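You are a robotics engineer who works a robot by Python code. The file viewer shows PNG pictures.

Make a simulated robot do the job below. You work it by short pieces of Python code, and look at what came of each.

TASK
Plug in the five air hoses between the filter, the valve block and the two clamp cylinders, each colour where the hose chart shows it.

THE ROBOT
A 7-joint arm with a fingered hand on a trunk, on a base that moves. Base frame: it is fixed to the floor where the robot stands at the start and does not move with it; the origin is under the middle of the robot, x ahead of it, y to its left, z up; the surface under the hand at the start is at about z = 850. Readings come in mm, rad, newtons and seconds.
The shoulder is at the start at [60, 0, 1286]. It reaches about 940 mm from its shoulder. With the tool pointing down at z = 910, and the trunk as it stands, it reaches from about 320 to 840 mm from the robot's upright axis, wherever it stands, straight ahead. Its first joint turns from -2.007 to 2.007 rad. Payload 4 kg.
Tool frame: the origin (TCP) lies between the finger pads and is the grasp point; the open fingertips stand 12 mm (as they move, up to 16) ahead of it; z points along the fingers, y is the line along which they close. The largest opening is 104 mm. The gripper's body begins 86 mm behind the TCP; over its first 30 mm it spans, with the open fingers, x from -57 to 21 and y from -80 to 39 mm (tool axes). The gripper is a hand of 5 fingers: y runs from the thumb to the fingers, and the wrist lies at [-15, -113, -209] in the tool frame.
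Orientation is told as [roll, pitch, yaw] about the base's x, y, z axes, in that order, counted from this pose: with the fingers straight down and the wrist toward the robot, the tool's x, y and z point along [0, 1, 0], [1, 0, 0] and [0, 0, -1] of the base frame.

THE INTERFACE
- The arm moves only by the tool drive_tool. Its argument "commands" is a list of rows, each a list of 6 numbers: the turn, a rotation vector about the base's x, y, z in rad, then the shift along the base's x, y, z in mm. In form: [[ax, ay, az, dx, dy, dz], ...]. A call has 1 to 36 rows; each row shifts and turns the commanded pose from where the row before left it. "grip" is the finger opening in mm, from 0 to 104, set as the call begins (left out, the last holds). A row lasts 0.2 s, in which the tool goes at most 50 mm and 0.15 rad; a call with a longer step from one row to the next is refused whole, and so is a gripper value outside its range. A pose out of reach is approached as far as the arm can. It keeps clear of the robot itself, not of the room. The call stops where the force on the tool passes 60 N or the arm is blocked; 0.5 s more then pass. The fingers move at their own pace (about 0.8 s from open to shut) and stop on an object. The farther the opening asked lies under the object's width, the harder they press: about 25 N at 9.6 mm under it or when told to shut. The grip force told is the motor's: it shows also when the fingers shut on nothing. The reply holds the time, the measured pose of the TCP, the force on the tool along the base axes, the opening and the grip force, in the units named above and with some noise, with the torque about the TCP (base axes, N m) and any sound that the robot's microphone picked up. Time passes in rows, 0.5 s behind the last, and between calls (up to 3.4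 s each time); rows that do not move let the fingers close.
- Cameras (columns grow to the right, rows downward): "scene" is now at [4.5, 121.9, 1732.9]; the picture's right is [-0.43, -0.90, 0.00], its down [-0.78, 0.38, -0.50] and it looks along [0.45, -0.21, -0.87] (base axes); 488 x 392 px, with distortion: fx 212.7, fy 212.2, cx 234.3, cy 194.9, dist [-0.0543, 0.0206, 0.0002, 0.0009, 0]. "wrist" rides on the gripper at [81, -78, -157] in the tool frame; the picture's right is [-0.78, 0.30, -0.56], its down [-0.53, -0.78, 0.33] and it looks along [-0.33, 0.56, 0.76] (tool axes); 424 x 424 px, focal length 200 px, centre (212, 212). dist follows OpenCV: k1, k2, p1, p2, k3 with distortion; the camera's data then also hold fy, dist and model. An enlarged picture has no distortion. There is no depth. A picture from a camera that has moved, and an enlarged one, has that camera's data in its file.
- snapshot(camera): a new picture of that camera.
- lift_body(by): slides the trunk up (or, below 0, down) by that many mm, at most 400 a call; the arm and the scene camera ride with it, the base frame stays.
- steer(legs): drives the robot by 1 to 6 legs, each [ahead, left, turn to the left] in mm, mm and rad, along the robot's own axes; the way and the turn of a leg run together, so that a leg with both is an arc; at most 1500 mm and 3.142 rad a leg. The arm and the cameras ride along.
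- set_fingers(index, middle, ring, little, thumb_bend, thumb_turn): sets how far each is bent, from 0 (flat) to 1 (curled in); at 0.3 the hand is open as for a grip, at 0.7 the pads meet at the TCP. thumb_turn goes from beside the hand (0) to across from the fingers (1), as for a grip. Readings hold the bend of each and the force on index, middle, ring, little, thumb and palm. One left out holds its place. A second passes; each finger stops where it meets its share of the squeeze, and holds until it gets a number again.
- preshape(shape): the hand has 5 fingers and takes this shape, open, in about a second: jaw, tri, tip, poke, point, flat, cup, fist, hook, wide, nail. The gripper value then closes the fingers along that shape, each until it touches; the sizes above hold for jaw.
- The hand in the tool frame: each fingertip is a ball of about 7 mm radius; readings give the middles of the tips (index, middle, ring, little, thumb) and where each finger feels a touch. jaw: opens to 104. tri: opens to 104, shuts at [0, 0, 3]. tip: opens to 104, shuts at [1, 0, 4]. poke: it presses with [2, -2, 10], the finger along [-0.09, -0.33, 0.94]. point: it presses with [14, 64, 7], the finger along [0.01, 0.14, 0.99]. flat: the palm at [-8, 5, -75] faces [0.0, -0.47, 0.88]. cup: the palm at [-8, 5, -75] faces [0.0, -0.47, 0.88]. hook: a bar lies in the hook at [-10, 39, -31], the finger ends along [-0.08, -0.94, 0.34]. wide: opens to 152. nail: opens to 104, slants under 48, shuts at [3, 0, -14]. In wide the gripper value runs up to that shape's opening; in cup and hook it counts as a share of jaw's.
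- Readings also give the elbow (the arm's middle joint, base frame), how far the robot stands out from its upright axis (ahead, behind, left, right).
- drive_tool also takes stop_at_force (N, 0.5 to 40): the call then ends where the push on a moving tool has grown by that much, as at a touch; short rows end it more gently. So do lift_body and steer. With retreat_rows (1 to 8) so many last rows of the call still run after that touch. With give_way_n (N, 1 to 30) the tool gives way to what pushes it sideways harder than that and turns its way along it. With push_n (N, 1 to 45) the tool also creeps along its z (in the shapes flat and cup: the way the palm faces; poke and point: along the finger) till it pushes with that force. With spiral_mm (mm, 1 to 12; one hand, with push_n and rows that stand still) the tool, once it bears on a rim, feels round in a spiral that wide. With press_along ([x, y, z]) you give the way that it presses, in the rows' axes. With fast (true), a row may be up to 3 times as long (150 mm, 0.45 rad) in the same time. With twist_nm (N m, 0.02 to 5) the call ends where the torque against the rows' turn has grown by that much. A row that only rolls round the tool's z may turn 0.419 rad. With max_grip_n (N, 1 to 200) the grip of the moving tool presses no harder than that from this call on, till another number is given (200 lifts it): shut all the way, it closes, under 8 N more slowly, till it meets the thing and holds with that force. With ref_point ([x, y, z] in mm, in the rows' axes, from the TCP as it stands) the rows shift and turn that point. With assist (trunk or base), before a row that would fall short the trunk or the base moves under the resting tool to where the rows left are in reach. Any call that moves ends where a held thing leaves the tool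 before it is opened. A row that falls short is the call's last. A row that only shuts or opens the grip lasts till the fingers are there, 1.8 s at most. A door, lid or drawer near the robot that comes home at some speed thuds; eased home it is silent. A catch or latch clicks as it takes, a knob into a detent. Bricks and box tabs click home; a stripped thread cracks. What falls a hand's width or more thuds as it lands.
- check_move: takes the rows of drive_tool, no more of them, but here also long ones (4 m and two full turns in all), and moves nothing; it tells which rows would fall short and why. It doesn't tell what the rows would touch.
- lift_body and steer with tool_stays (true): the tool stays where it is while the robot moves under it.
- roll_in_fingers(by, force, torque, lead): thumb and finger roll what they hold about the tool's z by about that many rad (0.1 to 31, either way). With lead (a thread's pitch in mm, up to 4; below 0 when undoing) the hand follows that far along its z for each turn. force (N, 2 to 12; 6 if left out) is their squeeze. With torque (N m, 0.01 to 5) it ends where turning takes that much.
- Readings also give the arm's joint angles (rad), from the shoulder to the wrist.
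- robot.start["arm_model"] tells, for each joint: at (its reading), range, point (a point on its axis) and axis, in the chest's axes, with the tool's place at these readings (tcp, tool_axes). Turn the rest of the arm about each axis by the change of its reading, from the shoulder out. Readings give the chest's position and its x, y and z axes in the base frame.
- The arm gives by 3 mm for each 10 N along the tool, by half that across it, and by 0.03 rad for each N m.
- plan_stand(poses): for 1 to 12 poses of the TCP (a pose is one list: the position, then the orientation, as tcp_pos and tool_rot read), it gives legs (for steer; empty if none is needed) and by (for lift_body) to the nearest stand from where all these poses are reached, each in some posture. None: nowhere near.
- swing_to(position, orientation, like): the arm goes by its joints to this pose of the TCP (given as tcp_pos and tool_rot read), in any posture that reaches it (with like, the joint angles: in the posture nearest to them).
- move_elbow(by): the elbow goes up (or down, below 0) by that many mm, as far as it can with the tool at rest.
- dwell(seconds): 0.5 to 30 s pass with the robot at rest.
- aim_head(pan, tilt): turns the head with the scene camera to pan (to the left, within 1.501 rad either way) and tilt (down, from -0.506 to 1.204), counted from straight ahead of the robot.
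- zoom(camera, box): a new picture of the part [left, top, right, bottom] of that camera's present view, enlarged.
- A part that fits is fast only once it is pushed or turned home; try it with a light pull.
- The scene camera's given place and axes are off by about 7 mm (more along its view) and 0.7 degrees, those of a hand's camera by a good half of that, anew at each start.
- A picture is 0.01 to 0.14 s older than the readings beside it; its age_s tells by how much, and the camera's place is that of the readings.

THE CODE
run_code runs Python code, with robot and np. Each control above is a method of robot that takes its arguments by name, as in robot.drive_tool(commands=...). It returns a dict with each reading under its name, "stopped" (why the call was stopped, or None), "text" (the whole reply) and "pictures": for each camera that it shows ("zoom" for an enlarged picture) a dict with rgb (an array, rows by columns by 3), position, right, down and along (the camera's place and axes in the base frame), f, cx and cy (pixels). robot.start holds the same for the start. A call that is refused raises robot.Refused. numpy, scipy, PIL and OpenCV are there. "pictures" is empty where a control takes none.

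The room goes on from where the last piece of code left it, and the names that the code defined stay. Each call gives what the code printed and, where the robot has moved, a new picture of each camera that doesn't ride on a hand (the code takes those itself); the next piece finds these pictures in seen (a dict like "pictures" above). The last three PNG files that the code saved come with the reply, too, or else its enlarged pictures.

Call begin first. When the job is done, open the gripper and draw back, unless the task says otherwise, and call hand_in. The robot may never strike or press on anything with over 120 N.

Request:
begin()

```text
The code runs in /workdir/runs/start0.
t: 0.0
tcp_pos: [348.5, -299.3, 1234.7]
tool_rot: [0.001, 0.001, -0.001]
force: [-0.1, 0.3, 0.4]
ft_torque: [-0.03, 0.02, 0.0]
width: 103.5
grip_force: 0.0
shape: jaw
bend: [0.3, 0.3, 0.3, 0.3, 0.3, 0.97]
finger forces: [0.0, 0.0, 0.1, 0.0, 0.0, 0.0]
fingertips: [[6.5, 58.4, 4.0], [-11.0, 58.6, 4.1], [-28.1, 58.8, -0.4], [-43.2, 56.9, -18.9], [-0.4, -59.5, 1.7]]
joint angles: [1.253, 0.183, 0.209, 1.951, 0.744, 0.81, -1.525]
elbow: [79.8, -59.2, 1630.3]
trunk travel left (down, up): [-866.0, 124.0]
robot x, y, heading: [2.8, 0.3, 0.002]
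stands out: [425.0, 276.0, 276.0, 362.0]
chest position: [1.2, -0.4, 1286.5]
chest axes: [[1.0, 0.0, -0.0005], [0.0, 1.0, 0.0002], [0.0005, -0.0002, 1.0]]
head pan, tilt: [-0.447, 1.051]
at 0 s; pictures: scene
```

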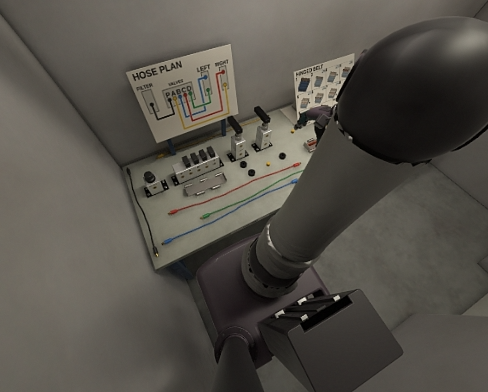

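```python
from PIL import Image
import cv2, json
print({k:(v if k!='pictures' else None) for k,v in robot.start.items() if k not in('text',)})
print({k:v for k,v in robot.start['pictures']['scene'].items() if k!='rgb'})
def save(p,name,scale=1):
    im=Image.fromarray(p['rgb'] if isinstance(p,dict) else p)
    if scale!=1: im=im.resize((int(im.width*scale),int(im.height*scale)),Image.LANCZOS)
    im.save(name)
z1=robot.zoom(camera='scene',box=[120,35,245,150]); print(z1['text']); print(z1['pictures']['zoom']['rgb'].shape)
save(z1['pictures']['zoom'],'a.png')
z2=robot.zoom(camera='scene',box=[115,100,325,280])
save(z2['pictures']['zoom'],'b.png')
w=robot.snapshot(camera='wrist'); save(w['pictures']['wrist'],'c.png',2)
```

```text
{'stopped': None, 't': 0.0, 'tcp_pos': [348.5, -299.3, 1234.7], 'tool_rot': [0.001, 0.001, -0.001], 'force': [-0.1, 0.3, 0.4], 'ft_torque': [-0.03, 0.02, 0.0], 'width': 103.5, 'grip_force': 0.0, 'shape': 'jaw', 'bend': [0.3, 0.3, 0.3, 0.3, 0.3, 0.97], 'finger forces': [0.0, 0.0, 0.1, 0.0, 0.0, 0.0], 'fingertips': [[6.5, 58.4, 4.0], [-11.0, 58.6, 4.1], [-28.1, 58.8, -0.4], [-43.2, 56.9, -18.9], [-0.4, -59.5, 1.7]], 'joint angles': [1.253, 0.183, 0.209, 1.951, 0.744, 0.81, -1.525], 'elbow': [79.8, -59.2, 1630.3], 'trunk travel left (down, up)': [-866.0, 124.0], 'robot x, y, heading': [2.8, 0.3, 0.002], 'stands out': [425.0, 276.0, 276.0, 362.0], 'chest position': [1.2, -0.4, 1286.5], 'chest axes': [[1.0, 0.0, -0.0005], [0.0, 1.0, 0.0002], [0.0005, -0.0002, 1.0]], 'head pan, tilt': [-0.447, 1.051], 'pictures': None, 'arm_model': {'at': [1.25297, 0.18361, 0.20944, 1.9518, 0.74421, 0.80931, -1.52577], 'range': [[-1.95477, 1.95477], [-0.31416, 2.70526], [-2.56563, 2.56563], [0.03491, 2.6529], [-2.86234, 2.86234], [-2.00713, 2.00713], [-3.00197, 3.00197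]], 'point': [[59.4, 0.3, -99.9], [59.3, 0.3, 0.1], [65.3, -17.9, 103.4], [79.1, -60.3, 344.3], [128.6, -141.3, 284.8], [233.6, -313.5, 158.4], [275.8, -313.5, 102.6]], 'axis': [[0.0005, -0.0002, -1.0], [0.9499, 0.3126, 0.0004], [0.0566, -0.1732, 0.9833], [0.8652, 0.5, 0.0383], [0.4415, -0.7233, -0.531], [0.7975, 0.0451, 0.6016], [0.6022, -0.0002, -0.7983]], 'slides': [False, False, False, False, False, False, False], 'tcp': [347.2, -298.5, -50.7], 'tool_axes': [[0.0, 1.0, -0.0003], [1.0, 0.0, 0.0005], [0.0005, -0.0003, -1.0]]}}
{'position': array([   4.5,  121.9, 1732.9]), 'right': array([-0.4321, -0.9018,  0.    ]), 'down': array([-0.7831,  0.3752, -0.496 ]), 'along': array([ 0.4473, -0.2143, -0.8683]), 'f': 212.7, 'cx': 234.3, 'cy': 194.9, 'fy': 212.2, 'dist': array([-0.0543,  0.0206,  0.0002,  0.0009,  0.    ]), 'model': 'radial', 'age_s': 0.034}
3.24 times; it has an f, cx and cy of its own
(392, 488, 3)
at 0 s; pictures: a.png, b.png, c.png
```

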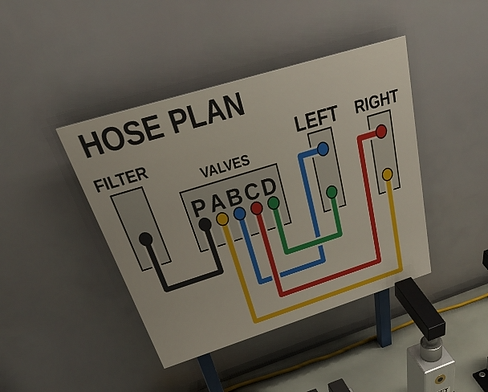

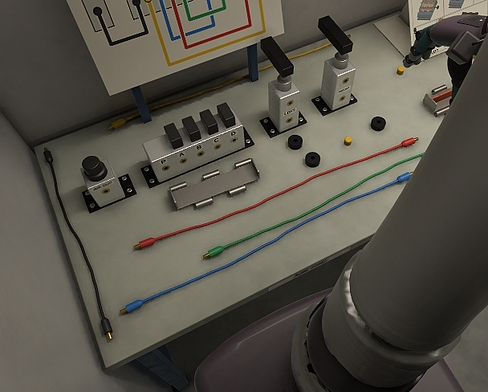

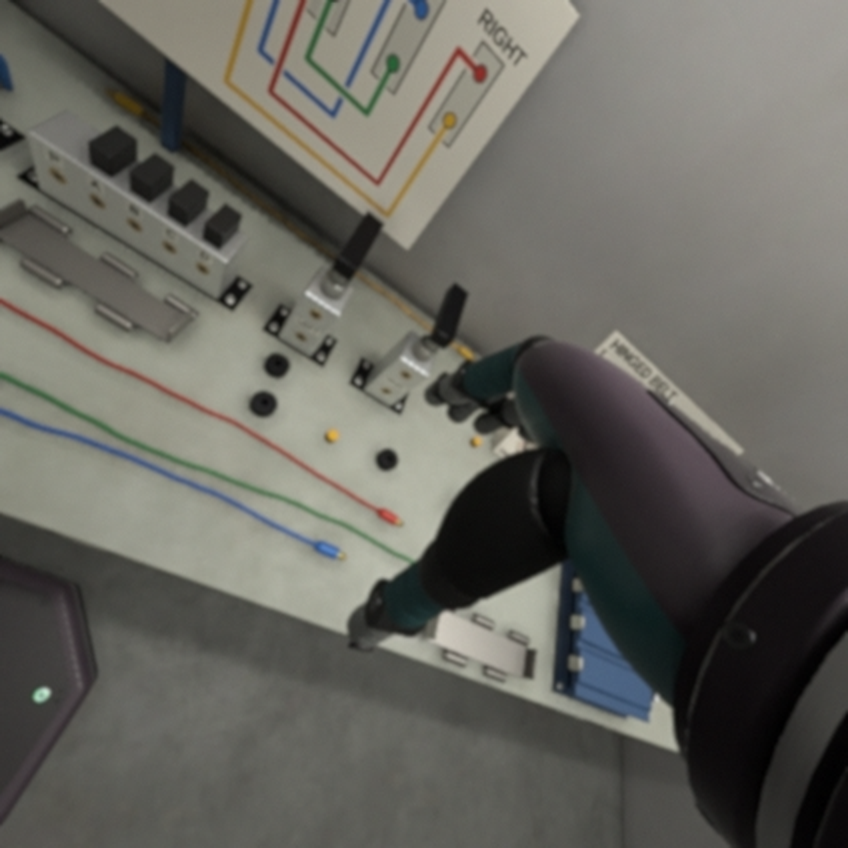

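```python
def ray(p,u,v):
    f=p['f']; fy=p.get('fy',f)
    if 'dist' in p and p['dist'] is not None and np.any(p['dist']):
        K=np.array([[f,0,p['cx']],[0,fy,p['cy']],[0,0,1.]])
        x,y=cv2.undistortPoints(np.array([[[u,v]]],float),K,np.array(p['dist'],float))[0,0]
    else:
        x=(u-p['cx'])/f; y=(v-p['cy'])/fy
    d=np.array(p['along'])+x*np.array(p['right'])+y*np.array(p['down'])
    return np.array(p['position'],float), d/np.linalg.norm(d)
def onz(p,u,v,z=850):
    o,d=ray(p,u,v); return o+d*(z-o[2])/d[2]
def proj(p,X):
    X=np.array(X,float)-np.array(p['position'])
    x=X@np.array(p['right']); y=X@np.array(p['down']); z=X@np.array(p['along'])
    x/=z;y/=z
    if 'dist' in p and p['dist'] is not None and np.any(p['dist']):
        k1,k2,p1,p2,k3=p['dist']; r2=x*x+y*y; g=1+k1*r2+k2*r2*r2+k3*r2**3
        x,y=x*g+2*p1*x*y+p2*(r2+2*x*x), y*g+p1*(r2+2*y*y)+2*p2*x*y
    return np.array([p['cx']+p['f']*x,p['cy']+p.get('fy',p['f'])*y])
def tri(obs):
    A=np.zeros((3,3));b=np.zeros(3);rs=[]
    for p,u,v in obs:
        o,d=ray(p,u,v); M=np.eye(3)-np.outer(d,d); A+=M;b+=M@o; rs.append((o,M))
    X=np.linalg.solve(A,b)
    return X,[round(float(np.linalg.norm(M@(X-o))),1) for o,M in rs]
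np.set_printoptions(precision=1,suppress=True)
p=z2['pictures']['zoom']
for n,(u,v) in dict(black1=(48,155),black2=(107,328),red1=(146,243),red2=(408,143),green1=(213,251),blue1=(133,306),blue2=(403,178),yel1=(118,123),corner=(106,370),cornerb=(35,148),filt=(110,203),valveL=(152,186),valveR=(250,143),left=(285,133),right=(335,108),post1=(146,120),post2=(255,80)).items():
    print(n,onz(p,u,v))
r=robot.aim_head(pan=0.0,tilt=0.95)
print(r['text'])
s=r['pictures']['scene']; save(s,'a.png',2)
```

```text
black1 [826.3 337.5 850. ]
black2 [355.7 319.5 850. ]
red1 [498.9 195.2 850. ]
red2 [ 481.5 -466.1  850. ]
green1 [419.  72. 850.]
blue1 [376.3 260.9 850. ]
blue2 [ 400.5 -397.8  850. ]
yel1 [850.5 157.8 850. ]
corner [279.5 341.9 850. ]
cornerb [861.2 361.8 850. ]
filt [630.3 238.5 850. ]
valveL [633.  138.6 850. ]
valveR [ 648.9 -116.7  850. ]
left [ 639.8 -207.8  850. ]
right [ 657.5 -360.1  850. ]
post1 [829.4  91.2 850. ]
post2 [ 836.9 -214.9  850. ]
t: 1.3
tcp_pos: [348.2, -299.2, 1234.4]
tool_rot: [0.001, 0.003, -0.001]
force: [0.0, 0.1, 0.0]
ft_torque: [-0.02, 0.0, 0.0]
width: 103.5
grip_force: 0.0
shape: jaw
bend: [0.3, 0.3, 0.3, 0.3, 0.3, 0.97]
finger forces: [0.0, 0.0, 0.0, 0.1, 0.1, 0.0]
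fingertips: [[6.5, 58.4, 4.0], [-11.0, 58.6, 4.1], [-28.1, 58.8, -0.4], [-43.2, 56.9, -18.9], [-0.4, -59.5, 1.7]]
joint angles: [1.253, 0.183, 0.209, 1.953, 0.744, 0.81, -1.527]
elbow: [79.9, -58.9, 1627.6]
trunk travel left (down, up): [-866.0, 124.0]
robot x, y, heading: [2.8, 0.3, 0.002]
stands out: [424.0, 276.0, 276.0, 361.0]
chest position: [1.2, -0.4, 1286.5]
chest axes: [[1.0, 0.0, -0.0005], [0.0, 1.0, 0.0002], [0.0005, -0.0002, 1.0]]
head pan, tilt: [0.002, 0.951]
Traceback (most recent call last):
  File "code2", line 33, in <module>
    s=r['pictures']['scene']; save(s,'a.png',2)
      ~~~~~~~~~~~~~^^^^^^^^^
KeyError: 'scene'
at 1 s; pictures: scene
```

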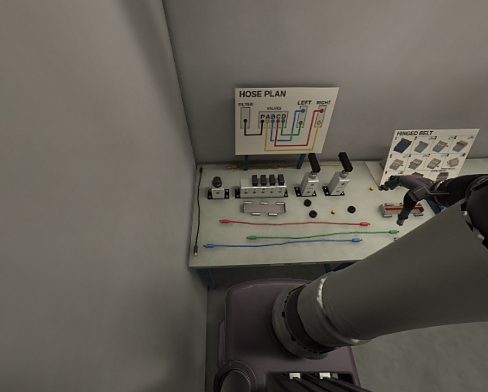

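```python
def Z(box,cam='scene',name=None,scale=2):
    p=robot.zoom(camera=cam,box=[float(x) for x in box])['pictures']['zoom']
    if name: save(p,name,scale)
    return p
pa=Z([185,155,295,265],name='a.png')
pb=Z([275,145,385,255],name='b.png')
pc=Z([340,120,488,260],name='c.png')
print({k:v for k,v in pa.items() if k!='rgb'})
```

```text
{'position': array([  18.3,  152.4, 1740.3]), 'right': array([ 0., -1., -0.]), 'down': array([-0.8, -0. , -0.6]), 'along': array([ 0.6,  0. , -0.8]), 'f': 750.1, 'cx': 223.8, 'cy': 141.7, 'age_s': 0.035}
at 1 s; pictures: a.png, b.png, c.png
```

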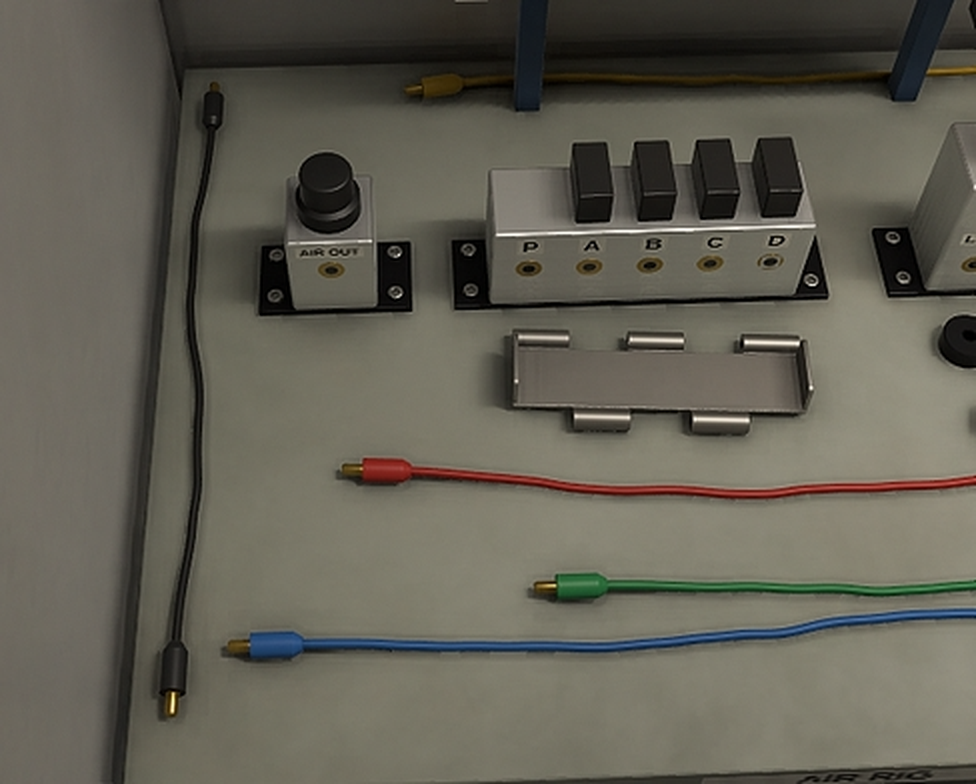

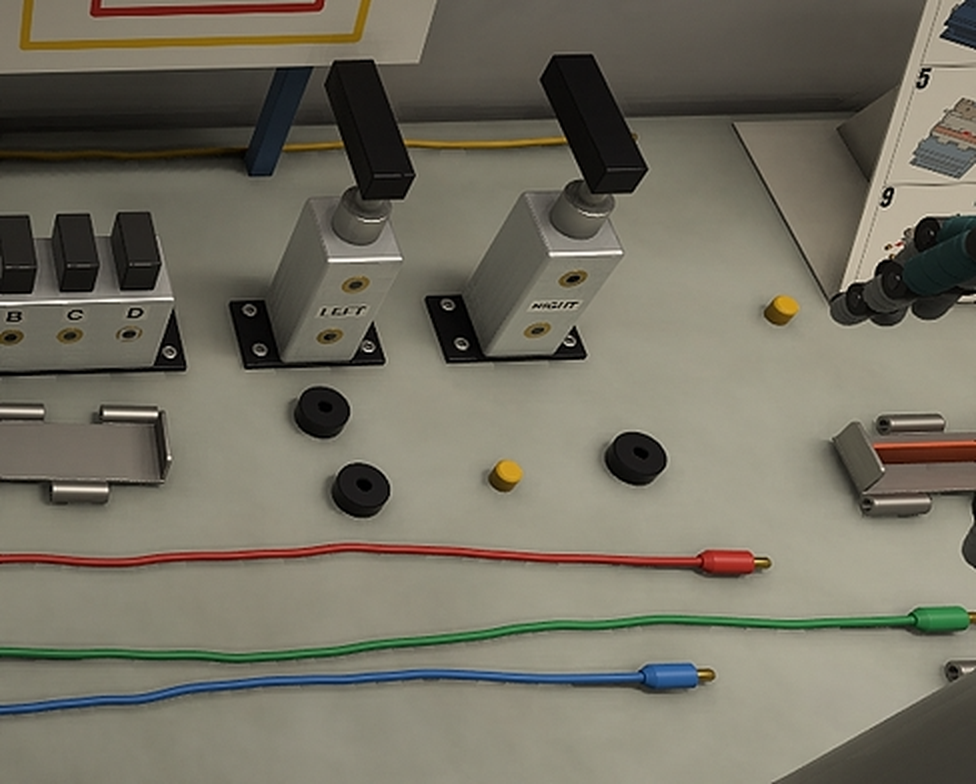

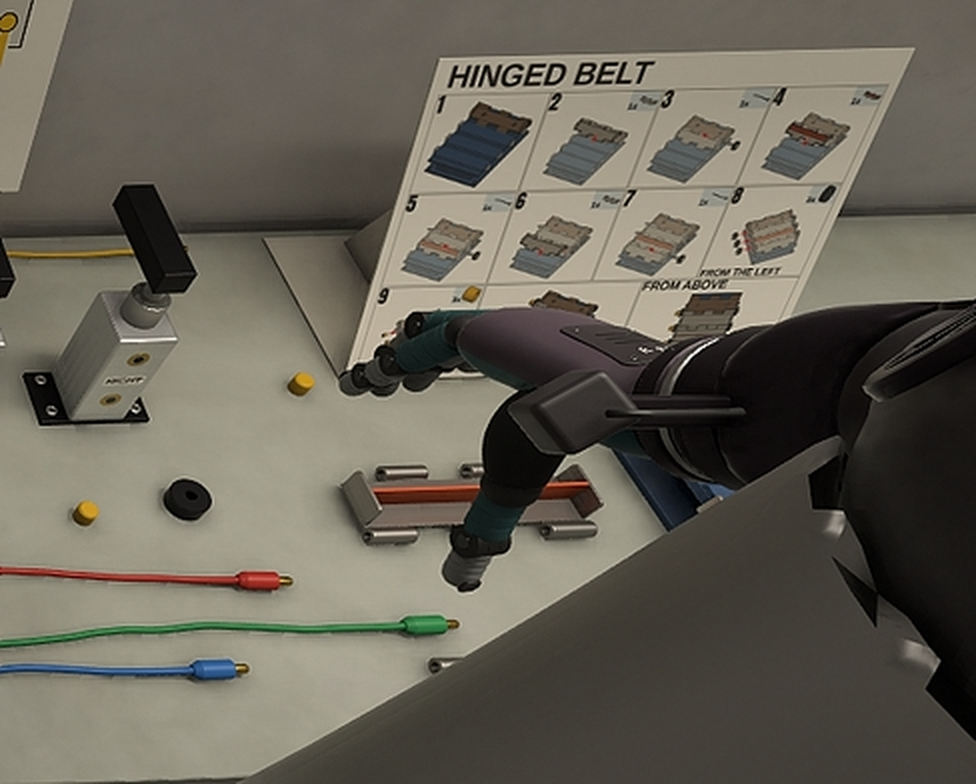

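```python
from scipy.spatial.transform import Rotation as Rot
from scipy.optimize import least_squares
AM=robot.start['arm_model']
Q0=np.array(AM['at']); RNG=np.array(AM['range']); PTS=np.array(AM['point']); AXS=np.array(AM['axis']); AXS/=np.linalg.norm(AXS,axis=1)[:,None]
R0=np.array([[0,1,0],[1,0,0],[0,0,-1.]]).T
def Rtool(rpy): return Rot.from_euler('xyz',rpy).as_matrix()@R0
def rpy_of(R): return Rot.from_matrix(R@R0.T).as_euler('xyz')
def fk(q):
    R=np.eye(3);t=np.zeros(3);pts=[]
    for i in range(7):
        pts.append(R@PTS[i]+t)
        Ri=Rot.from_rotvec(AXS[i]*(q[i]-Q0[i])).as_matrix()
        ti=PTS[i]-Ri@PTS[i]
        t=R@ti+t; R=R@Ri
    return R@np.array(AM['tcp'])+t, R@np.array(AM['tool_axes']).T, pts
print(fk(np.zeros(7)))
V1={}
V1['valve']=Z([228,165,296,210],name='a.png')
V1['cyl']=Z([295,148,360,205],name='b.png')
V1['filt']=Z([190,155,255,205],name='c.png')
```

```text
(array([ 94.1,  15.6, 935.6]), array([[-0. , -0.8,  0.6],
       [ 1. , -0. ,  0. ],
       [-0. ,  0.6,  0.8]]), [array([ 59.4,   0.3, -99.9]), array([59.4,  0.3,  0.1]), array([ 59.3,   0.3, 105.2]), array([ 59.1,   0.4, 350.2]), array([ 59.1,   0.4, 462.2]), array([ 58.9,   0.4, 700.2]), array([ 58.9,   0.5, 770.2])])
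at 1 s; pictures: a.png, b.png, c.png
```

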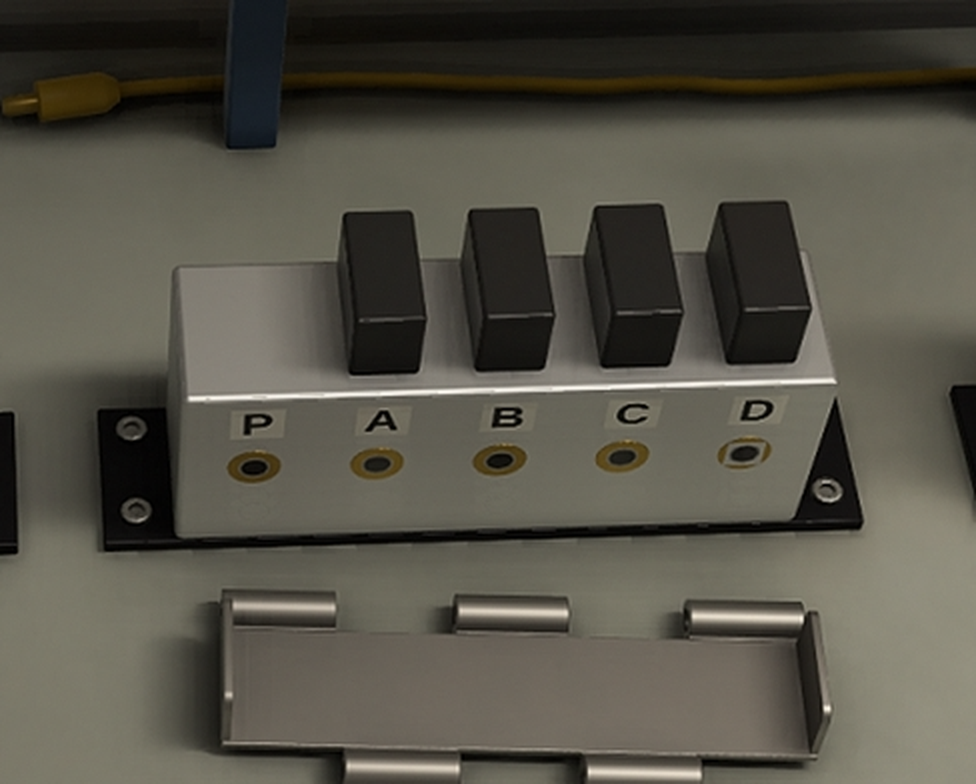

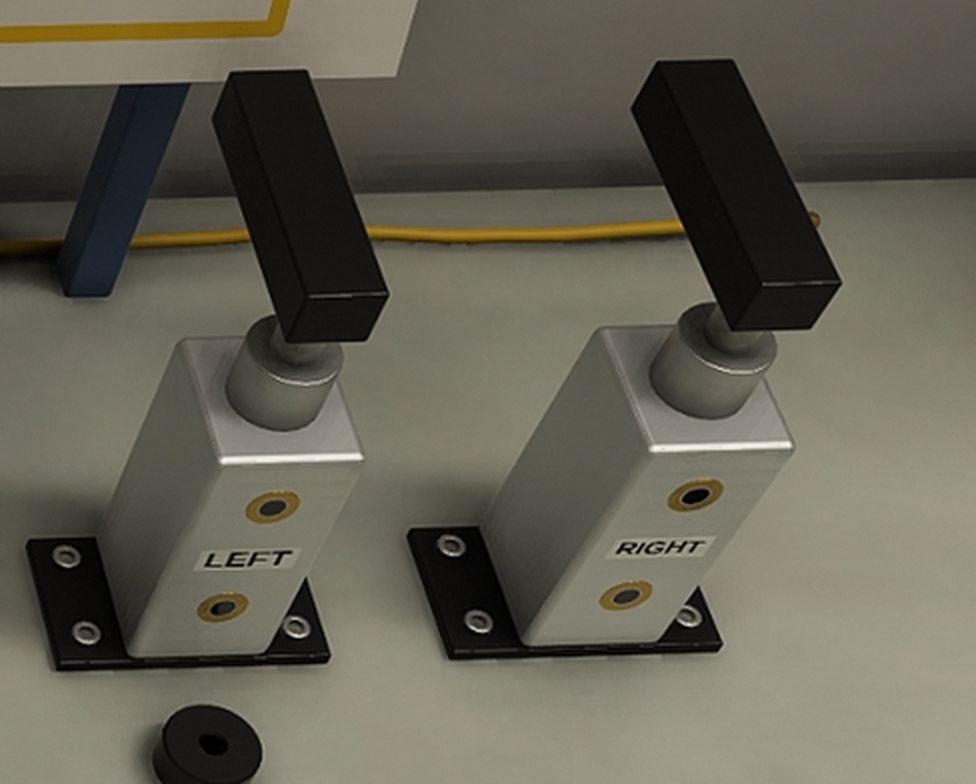

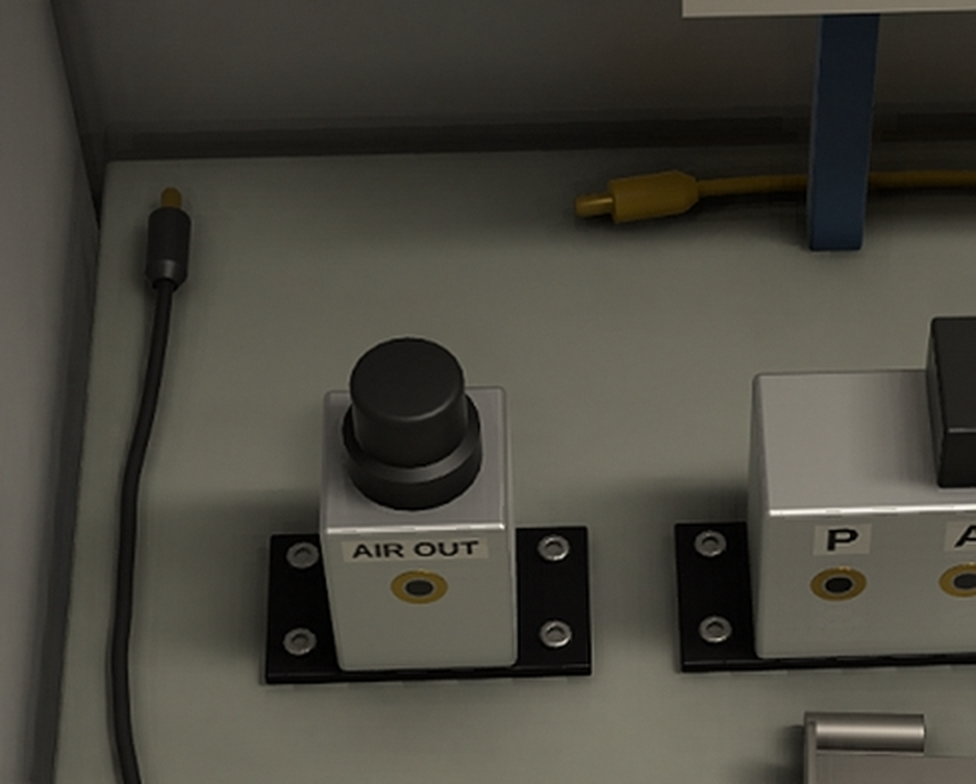

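```python
def brief(r):
    ks=['t','stopped','tcp_pos','tool_rot','force','ft_torque','width','grip_force','finger forces','joint angles','elbow','robot x, y, heading','chest position']
    print(' | '.join(f"{k}:{r[k]}" for k in ks if k in r))
    known=set(robot.start.keys())
    for line in r['text'].split('\n'):
        if line.split(':')[0] not in known: print('  >>',line)
r=robot.lift_body(by=-280,tool_stays=True); brief(r)
r=robot.aim_head(pan=-0.15,tilt=0.8); brief(r)
```

```text
t:5.9 | stopped:None | tcp_pos:[349.0, -299.4, 1235.5] | tool_rot:[0.001, 0.003, -0.001] | force:[0.1, 0.4, -0.2] | ft_torque:[0.0, -0.02, -0.02] | width:103.5 | grip_force:0.1 | finger forces:[0.1, 0.0, 0.0, 0.1, 0.0, 0.1] | joint angles:[1.258, 0.059, 0.209, 1.258, 0.539, 1.484, -1.004] | elbow:[65.6, -18.2, 1358.5] | robot x, y, heading:[2.8, 0.3, 0.002] | chest position:[-0.3, 0.6, 1008.0]
t:7.0 | stopped:None | tcp_pos:[349.1, -299.4, 1235.1] | tool_rot:[0.001, 0.001, -0.001] | force:[-0.2, 0.2, -0.1] | ft_torque:[-0.05, 0.01, -0.01] | width:103.5 | grip_force:0.2 | finger forces:[0.0, 0.0, 0.1, 0.0, 0.1, 0.0] | joint angles:[1.258, 0.059, 0.209, 1.26, 0.539, 1.482, -1.005] | elbow:[65.6, -18.2, 1358.5] | robot x, y, heading:[2.8, 0.3, 0.002] | chest position:[-0.3, 0.6, 1008.2]
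at 7 s; pictures: scene
```

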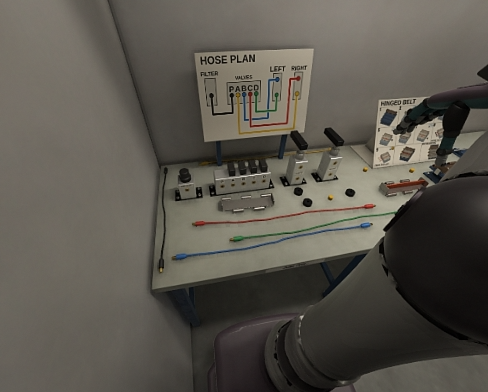

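```python
V2={}
V2['valve']=Z([203,150,283,210],name='a.png')
V2['cyl']=Z([275,122,355,192],name='b.png')
V2['filt']=Z([150,145,230,205],name='c.png')
```

```text
at 7 s; pictures: a.png, b.png, c.png
```

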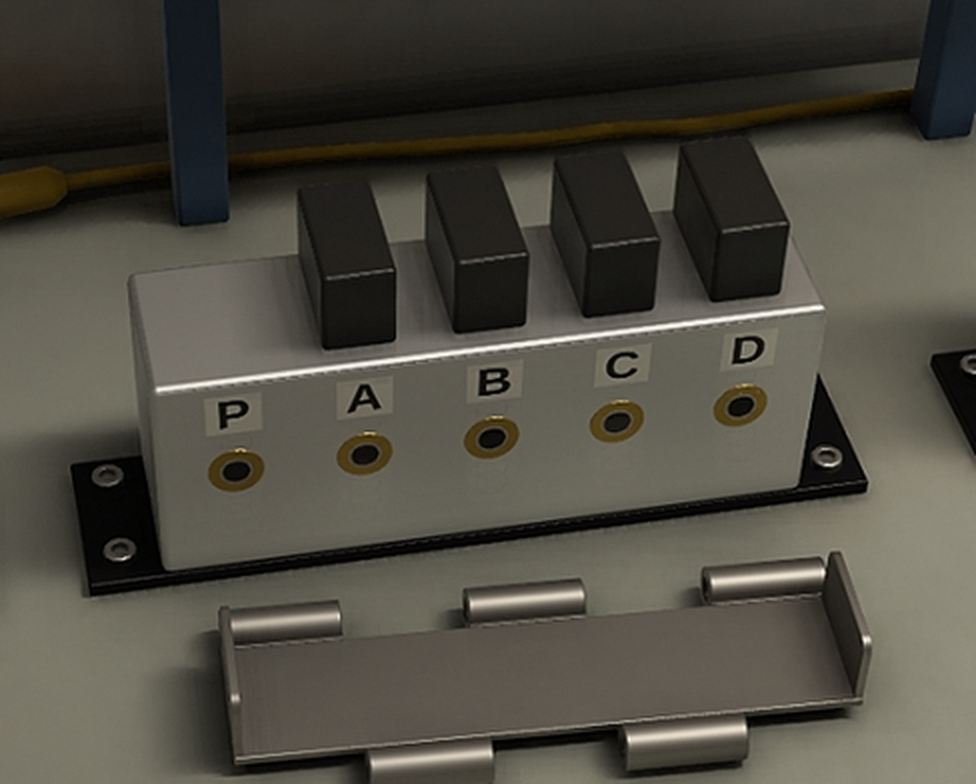

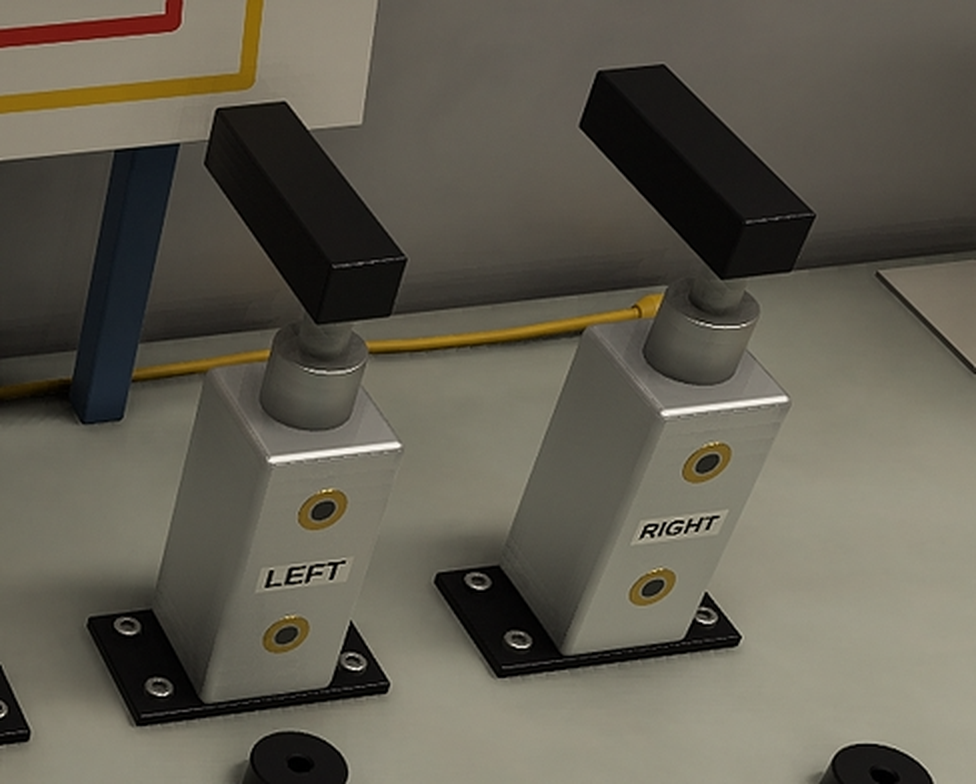

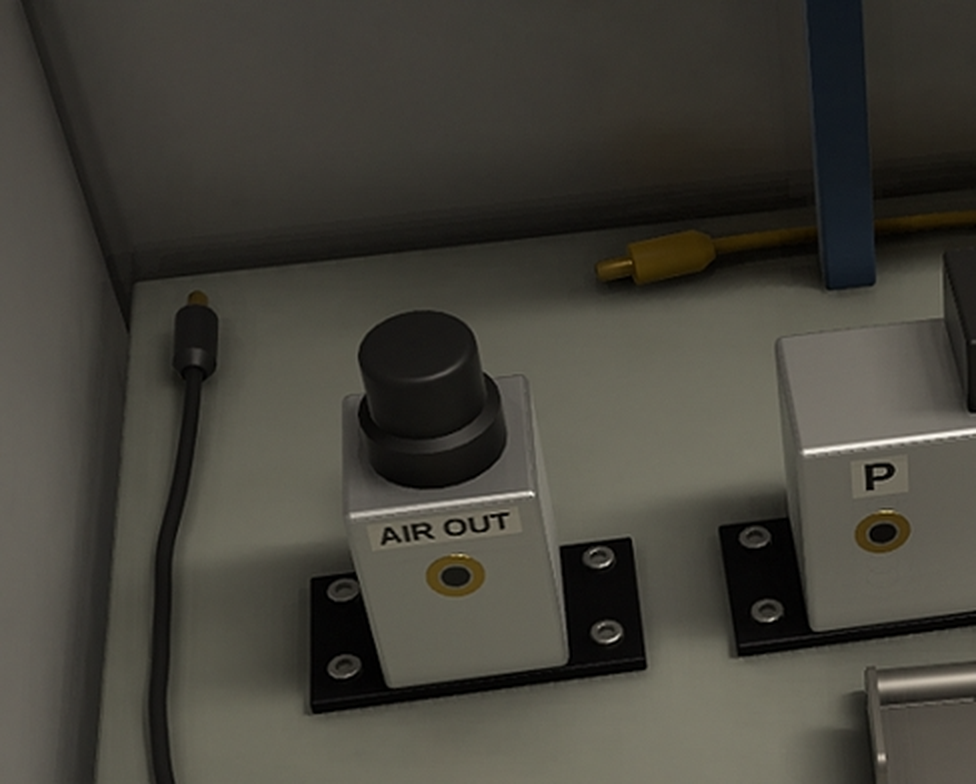

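```python
def h(p,u,v,s=2): return (p,(u+0.5)/s-0.5,(v+0.5)/s-0.5)
OB={
'P':[h(V1['valve'],254,467),h(V2['valve'],236,470)],
'A':[h(V1['valve'],377,464),h(V2['valve'],365,454)],
'B':[h(V1['valve'],499,460),h(V2['valve'],492,437)],
'C':[h(V1['valve'],622,457),h(V2['valve'],617,421)],
'D':[h(V1['valve'],744,453),h(V2['valve'],741,405)],
'F':[h(V1['filt'],419,587),h(V2['filt'],455,575)],
'LU':[h(V1['cyl'],273,507),h(V2['cyl'],323,509)],
'LL':[h(V1['cyl'],222,607),h(V2['cyl'],286,634)],
'RU':[h(V1['cyl'],696,495),h(V2['cyl'],707,462)],
'RL':[h(V1['cyl'],626,596),h(V2['cyl'],653,586)],
'vTL':[h(V1['valve'],188,398),h(V2['valve'],157,389)],
'vTR':[h(V1['valve'],835,380),h(V2['valve'],823,308)],
'solA':[h(V1['valve'],359,320),h(V2['valve'],322,277)],
'solD':[h(V1['valve'],810,309),h(V2['valve'],788,222)],
'vbase':[h(V1['valve'],104,551),h(V2['valve'],90,596)],
'post1':[h(V1['valve'],227,149),h(V2['valve'],180,226)],
'post2':[h(V1['cyl'],65,297),h(V2['cyl'],81,423)],
'LTL':[h(V1['cyl'],221,461),h(V2['cyl'],270,461)],
'RTR':[h(V1['cyl'],793,447),h(V2['cyl'],790,400)],
'Larm_f':[h(V1['cyl'],307,296),h(V2['cyl'],332,267)],
'Larm_b':[h(V1['cyl'],230,72),h(V2['cyl'],217,109)],
'Rarm_f':[h(V1['cyl'],841,283),h(V2['cyl'],815,215)],
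'Rarm_b':[h(V1['cyl'],732,60),h(V2['cyl'],664,65)],
'chartBR':[h(V1['cyl'],397,76),h(V2['cyl'],362,124)],
'tabBL':[h(V1['filt'],107,162),h(V2['filt'],133,282)],
'blk1tip':[h(V1['filt'],171,190),h(V2['filt'],197,294)],
'yel1tip':[h(V1['filt'],577,207),h(V2['filt'],596,271)],
'fknob':[h(V1['filt'],407,378),h(V2['filt'],418,345)],
'plateTL':[h(V1['valve'],222,592),h(V2['valve'],222,607)],
}
P0={}
for k,o in OB.items():
    X,e=tri(o); P0[k]=X; print(k,X,e)
V2['back']=Z([310,120,400,190],name='a.png')
V2['front']=Z([145,210,265,310],name='b.png')
V2['chart']=Z([185,40,325,150],name='c.png')
```

```text
P [632.9  96.7 896.7] [0.1, 0.1]
A [634.2  54.4 896.7] [0.2, 0.2]
B [635.4  12.3 897.3] [0.3, 0.3]
C [636.3 -29.8 897.9] [0.2, 0.2]
D [638.1 -72.1 897.7] [0.3, 0.3]
F [627.3 233.7 902.4] [0.2, 0.2]
LU [ 641.6 -217.9  949.6] [0.4, 0.4]
LL [ 642.3 -217.6  889.2] [0.5, 0.5]
RU [ 647.  -367.9  949.6] [0.3, 0.3]
RL [ 646.  -366.5  891.1] [0.4, 0.4]
vTL [634.7 120.1 933.3] [0.3, 0.3]
vTR [643.2 -97.2 932.2] [0.3, 0.3]
solA [641.5  65.8 966.4] [0.4, 0.4]
solD [645.1 -82.1 967.6] [0.1, 0.1]
vbase [633.5 148.1 844.9] [0.0, 0.0]
post1 [820.2  99.7 850.8] [0.0, 0.0]
post2 [ 829.2 -200.   852.8] [0.0, 0.0]
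LTL [ 644.2 -194.   971.8] [0.5, 0.5]
RTR [ 649.6 -392.6  972.9] [0.5, 0.5]
Larm_f [ 656.4 -204.6 1042.3] [0.6, 0.6]
Larm_b [ 760.  -200.2 1043.6] [0.5, 0.5]
Rarm_f [ 661.8 -380.8 1042.8] [0.4, 0.4]
Rarm_b [ 765.6 -376.3 1044.2] [0.4, 0.4]
chartBR [ 787.3 -273.6 1016.3] [0.2, 0.2]
tabBL [864.8 367.2 851.4] [0.4, 0.4]
blk1tip [843.3 339.6 858.9] [0.2, 0.2]
yel1tip [834.3 187.2 859.4] [0.6, 0.6]
fknob [657.9 234.3 971.6] [0.0, 0.0]
plateTL [601.8 106.7 866. ] [0.8, 0.8]
at 7 s; pictures: a.png, b.png, c.png
```

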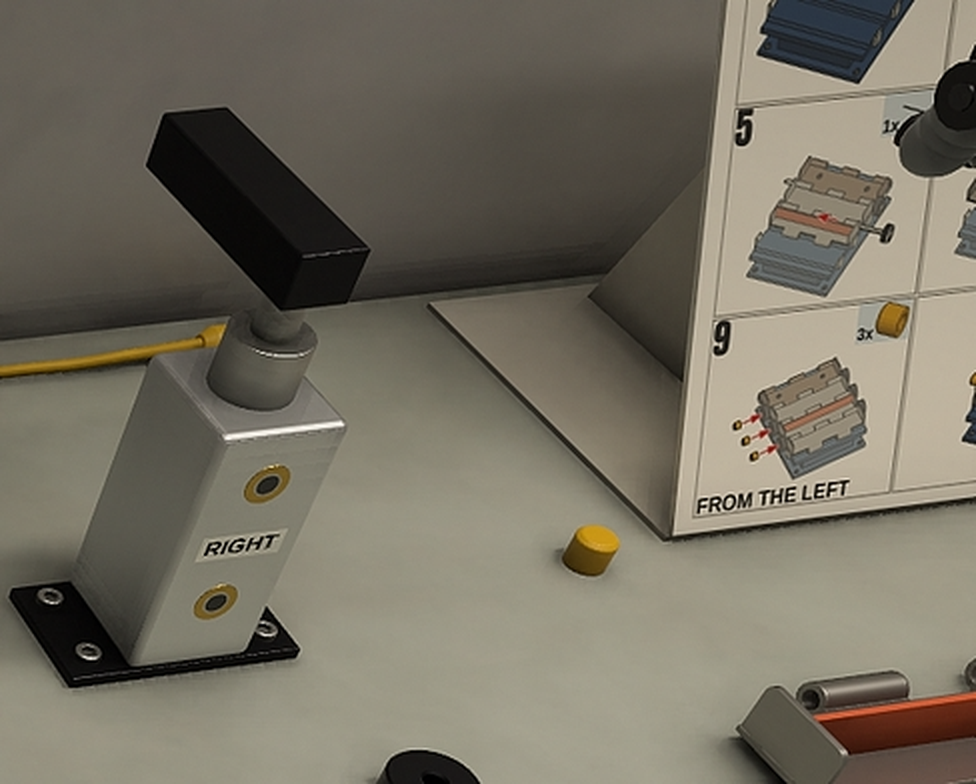

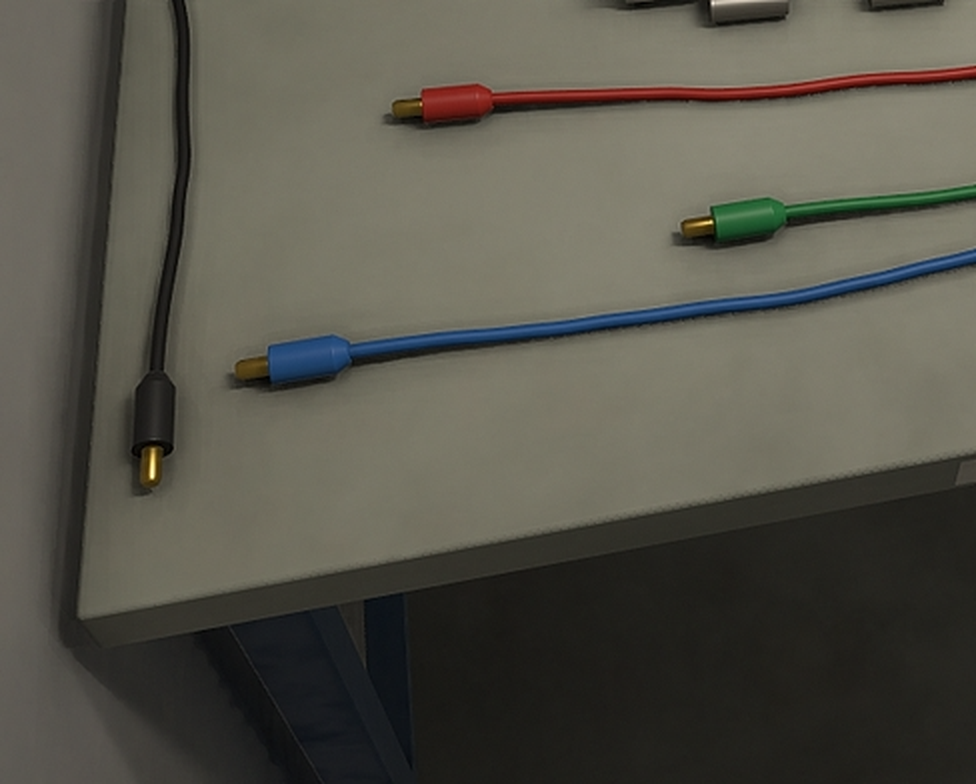

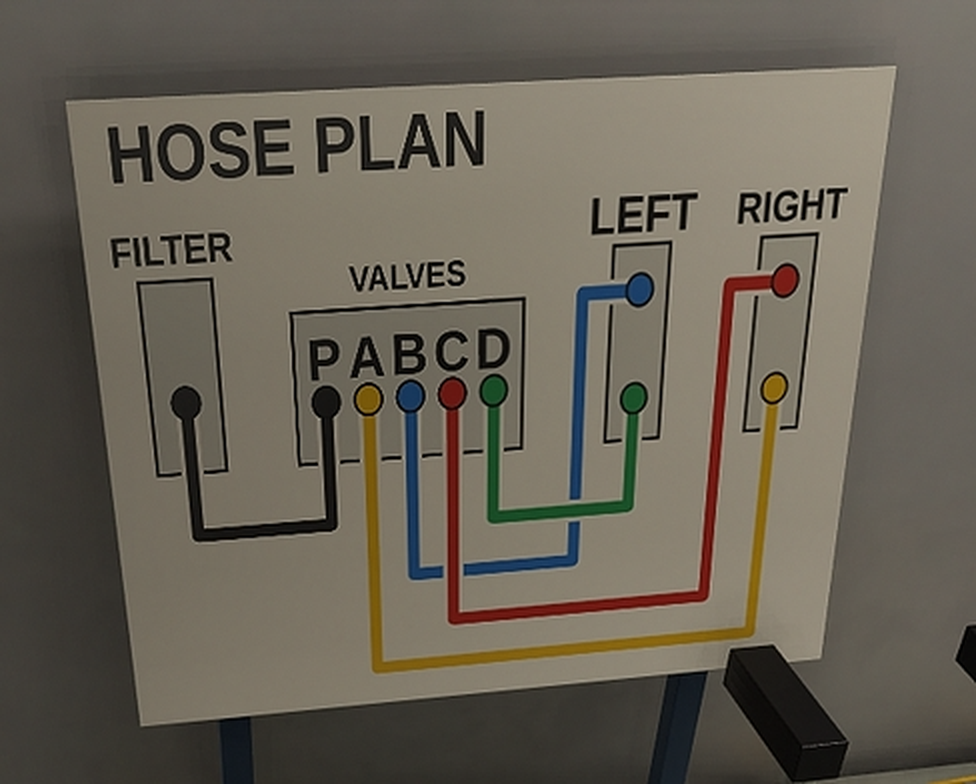

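```python
ST={}
def upd(r):
    for k in robot.start:
        if k in r and k not in('pictures','text'): ST[k]=r[k]
    return r
def hold(grip=None,n=1,**kw):
    a=dict(commands=[[0]*6]*n,**kw)
    if grip is not None: a['grip']=grip
    return upd(robot.drive_tool(**a))
ims=[]
for sh in ['tri','tip','nail']:
    r=robot.preshape(shape=sh); print(sh,r['width'],r['bend'],r['fingertips'])
    for g in [36,16]:
        r=hold(g,3); print('  ',g,r['width'],r['bend'],r['fingertips'])
    ims.append(robot.snapshot(camera='wrist')['pictures']['wrist']['rgb'])
    ims.append(Z([380,60,488,190])['rgb'])
print(r['pictures'].keys())
save(np.hstack(ims[0::2]),'a.png'); save(np.hstack(ims[1::2]),'b.png')
```

```text
tri 102.1 [0.31, 0.3, 0.93, 0.92, 0.3, 0.97] [[8.5, 57.7, 2.6], [-8.9, 57.8, 4.0], [-25.4, -7.5, -51.9], [-35.8, -8.5, -54.9], [-0.4, -59.5, 1.7]]
   36 34.0 [0.55, 0.56, 0.95, 0.96, 0.57, 1.0] [[7.9, 25.3, 3.7], [-7.4, 25.6, 4.5], [-25.3, -7.0, -55.7], [-37.0, -7.4, -62.2], [-0.1, -26.4, 3.3]]
   16 14.6 [0.64, 0.64, 0.95, 0.96, 0.64, 1.0] [[8.0, 14.5, 4.8], [-9.3, 15.4, 4.6], [-25.0, -6.7, -55.3], [-35.3, -8.2, -61.5], [-0.2, -16.0, 1.8]]
tip 93.1 [0.31, 0.91, 0.95, 0.96, 0.33, 0.98] [[1.6, 58.1, 2.2], [-8.8, -4.1, -44.9], [-25.0, -6.7, -55.3], [-35.3, -8.2, -61.5], [0.0, -58.0, 1.8]]
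   36 35.0 [0.56, 0.93, 0.95, 0.96, 0.56, 1.0] [[0.5, 25.0, 3.3], [-8.8, -3.8, -46.8], [-25.0, -6.7, -55.3], [-36.9, -8.0, -61.5], [-0.1, -25.8, 3.0]]
   16 14.1 [0.63, 0.93, 0.95, 0.96, 0.65, 1.0] [[0.0, 15.0, 3.4], [-8.8, -3.8, -46.8], [-24.8, -7.0, -55.9], [-35.7, -7.9, -62.0], [-0.6, -15.9, 3.6]]
nail 103.7 [0.3, 0.93, 0.95, 0.96, 0.3, 0.97] [[-0.4, 57.9, 2.0], [-8.8, -3.8, -46.8], [-24.8, -7.0, -55.9], [-35.7, -7.9, -62.0], [0.0, -59.9, 2.5]]
   36 36.2 [0.67, 0.93, 0.95, 0.96, 0.47, 1.0] [[2.0, 25.3, -14.4], [-8.8, -3.8, -46.8], [-25.0, -6.9, -54.8], [-35.7, -7.9, -62.0], [0.7, -25.8, -15.1]]
   16 16.5 [0.73, 0.93, 0.95, 0.96, 0.5, 1.0] [[3.1, 15.5, -13.9], [-8.8, -3.8, -46.8], [-25.0, -6.9, -54.8], [-37.2, -8.4, -60.7], [2.0, -15.4, -15.1]]
dict_keys([])
at 20 s; pictures: scene, a.png, b.png
```

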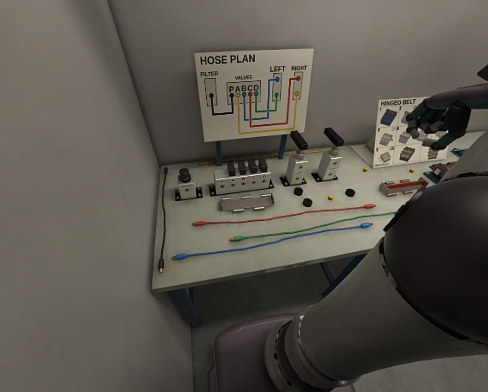

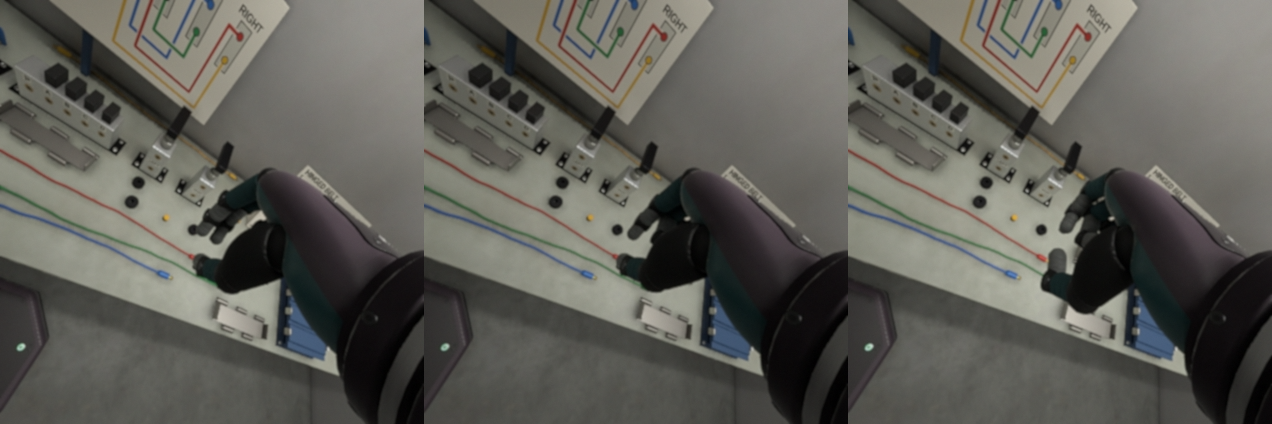

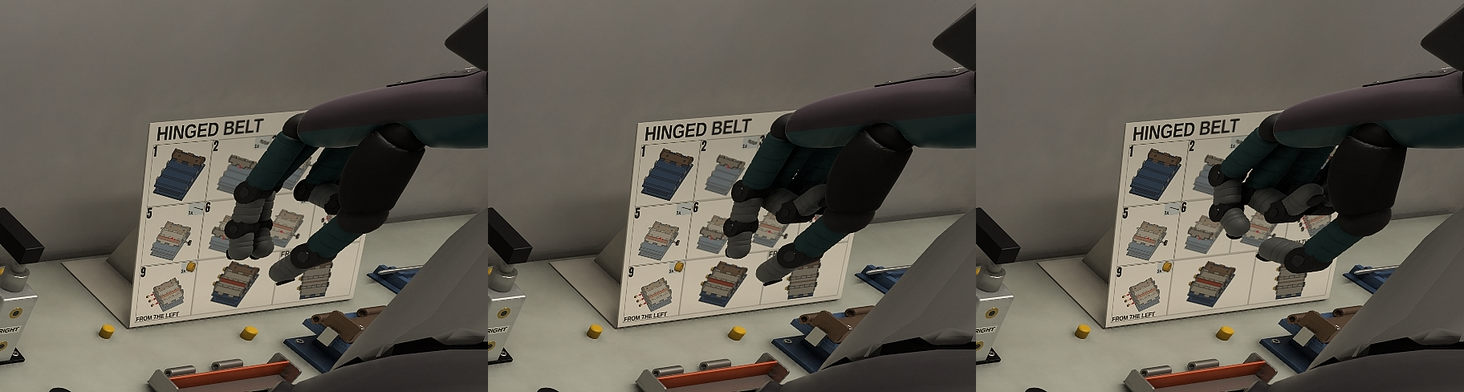

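```python
def Rgrip(yaw,tilt=0,roll=0):
    # plug axis (tool +x side) points at azimuth yaw; tilt leans hand back over hose; roll about plug axis (+ = hand leans toward finger side)
    R=Rot.from_euler('z',yaw).as_matrix()@Rot.from_euler('x',roll).as_matrix()@Rot.from_euler('y',-tilt).as_matrix()@np.array([[1,0,0],[0,-1,0],[0,0,-1.]]).T
    return R
print(Rgrip(np.pi/2)); print(np.round(Rgrip(0,0.3,0.3),2).tolist())
def ik_all(pos,R,chest,head=0,n=48):
    Rc=Rot.from_euler('z',head).as_matrix()
    p=Rc.T@(np.array(pos)-np.array(chest)); Rr=Rc.T@R
    S=PTS[1]; Tax=np.array(AM['tool_axes']).T
    wt=Tax.T@(PTS[5]-np.array(AM['tcp']))
    W=p+Rr@wt; d=np.linalg.norm(W-S)
    if d>699: return []
    out=[]
    q4=2*np.arccos(d/700)
    u=(W-S)/d; a=np.array([0,0,1.])-u*u[2]; a/=np.linalg.norm(a); b=np.cross(u,a)
    Rz0=fk(np.zeros(7))[1]
    for ps in np.linspace(-np.pi,np.pi,n,endpoint=False):
        E=S+u*d/2+np.sqrt(350**2-d*d/4)*(a*np.cos(ps)+b*np.sin(ps))
        e=(E-S)/350; f=(W-E)/350
        for s2 in (1,-1):
            q2=s2*np.arccos(e[2]); q1=-np.arctan2(s2*e[1],s2*e[0])
            R2=Rot.from_euler('ZY',[-q1,q2]).as_matrix()
            fl=R2.T@f; q3=np.arctan2(fl[1],fl[0])
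            R4=R2@Rot.from_euler('ZY',[q3,q4]).as_matrix()
            M=R4.T@Rr@Rz0.T
            e3=Rot.from_matrix(M).as_euler('ZYZ')
            for w in (e3,np.array([e3[0]+np.pi,-e3[1],e3[2]+np.pi])):
                w=(w+np.pi)%(2*np.pi)-np.pi
                q=np.array([q1,q2,q3,q4,w[0],w[1],w[2]])
                m=min((q-RNG[:,0]).min(),(RNG[:,1]-q).min())
                if m>0: out.append((ps,m,q,Rc@E+chest))
    return out
sols=ik_all(ST['tcp_pos'],Rtool(ST['tool_rot']),np.array(ST['chest position']))
np.set_printoptions(precision=2)
print(ST['joint angles'])
for s in sols[:200:6]: print(round(s[0],2),s[2],np.round(fk(s[2])[0]+ST['chest position']))
```

```text
[[ 0.  1.  0.]
 [ 1. -0.  0.]
 [ 0.  0. -1.]]
[[0.96, 0.0, 0.3], [-0.09, -0.96, 0.28], [0.28, -0.3, -0.91]]
[1.258, 0.059, 0.209, 1.262, 0.539, 1.482, -1.005]
-1.05 [ 0.01  0.62 -1.91  1.26  1.37  1.98 -1.36] [ 347. -299. 1236.]
-0.65 [-0.1   0.4  -1.68  1.26  1.08  1.77 -1.27] [ 347. -299. 1236.]
-0.26 [-0.03  0.17 -1.31  1.26  0.77  1.58 -1.13] [ 347. -299. 1236.]
0.13 [ 1.92  0.1   0.96  1.26  0.44  1.45 -0.95] [ 347. -299. 1236.]
0.39 [-0.91 -0.25 -1.67  1.26  0.21  1.4  -0.8 ] [ 347. -299. 1236.]
2.09 [ 1.67  1.12  2.48  1.26 -1.22  1.87 -0.  ] [ 347. -299. 1236.]
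at 20 s; pictures: none, as the robot has not moved
```

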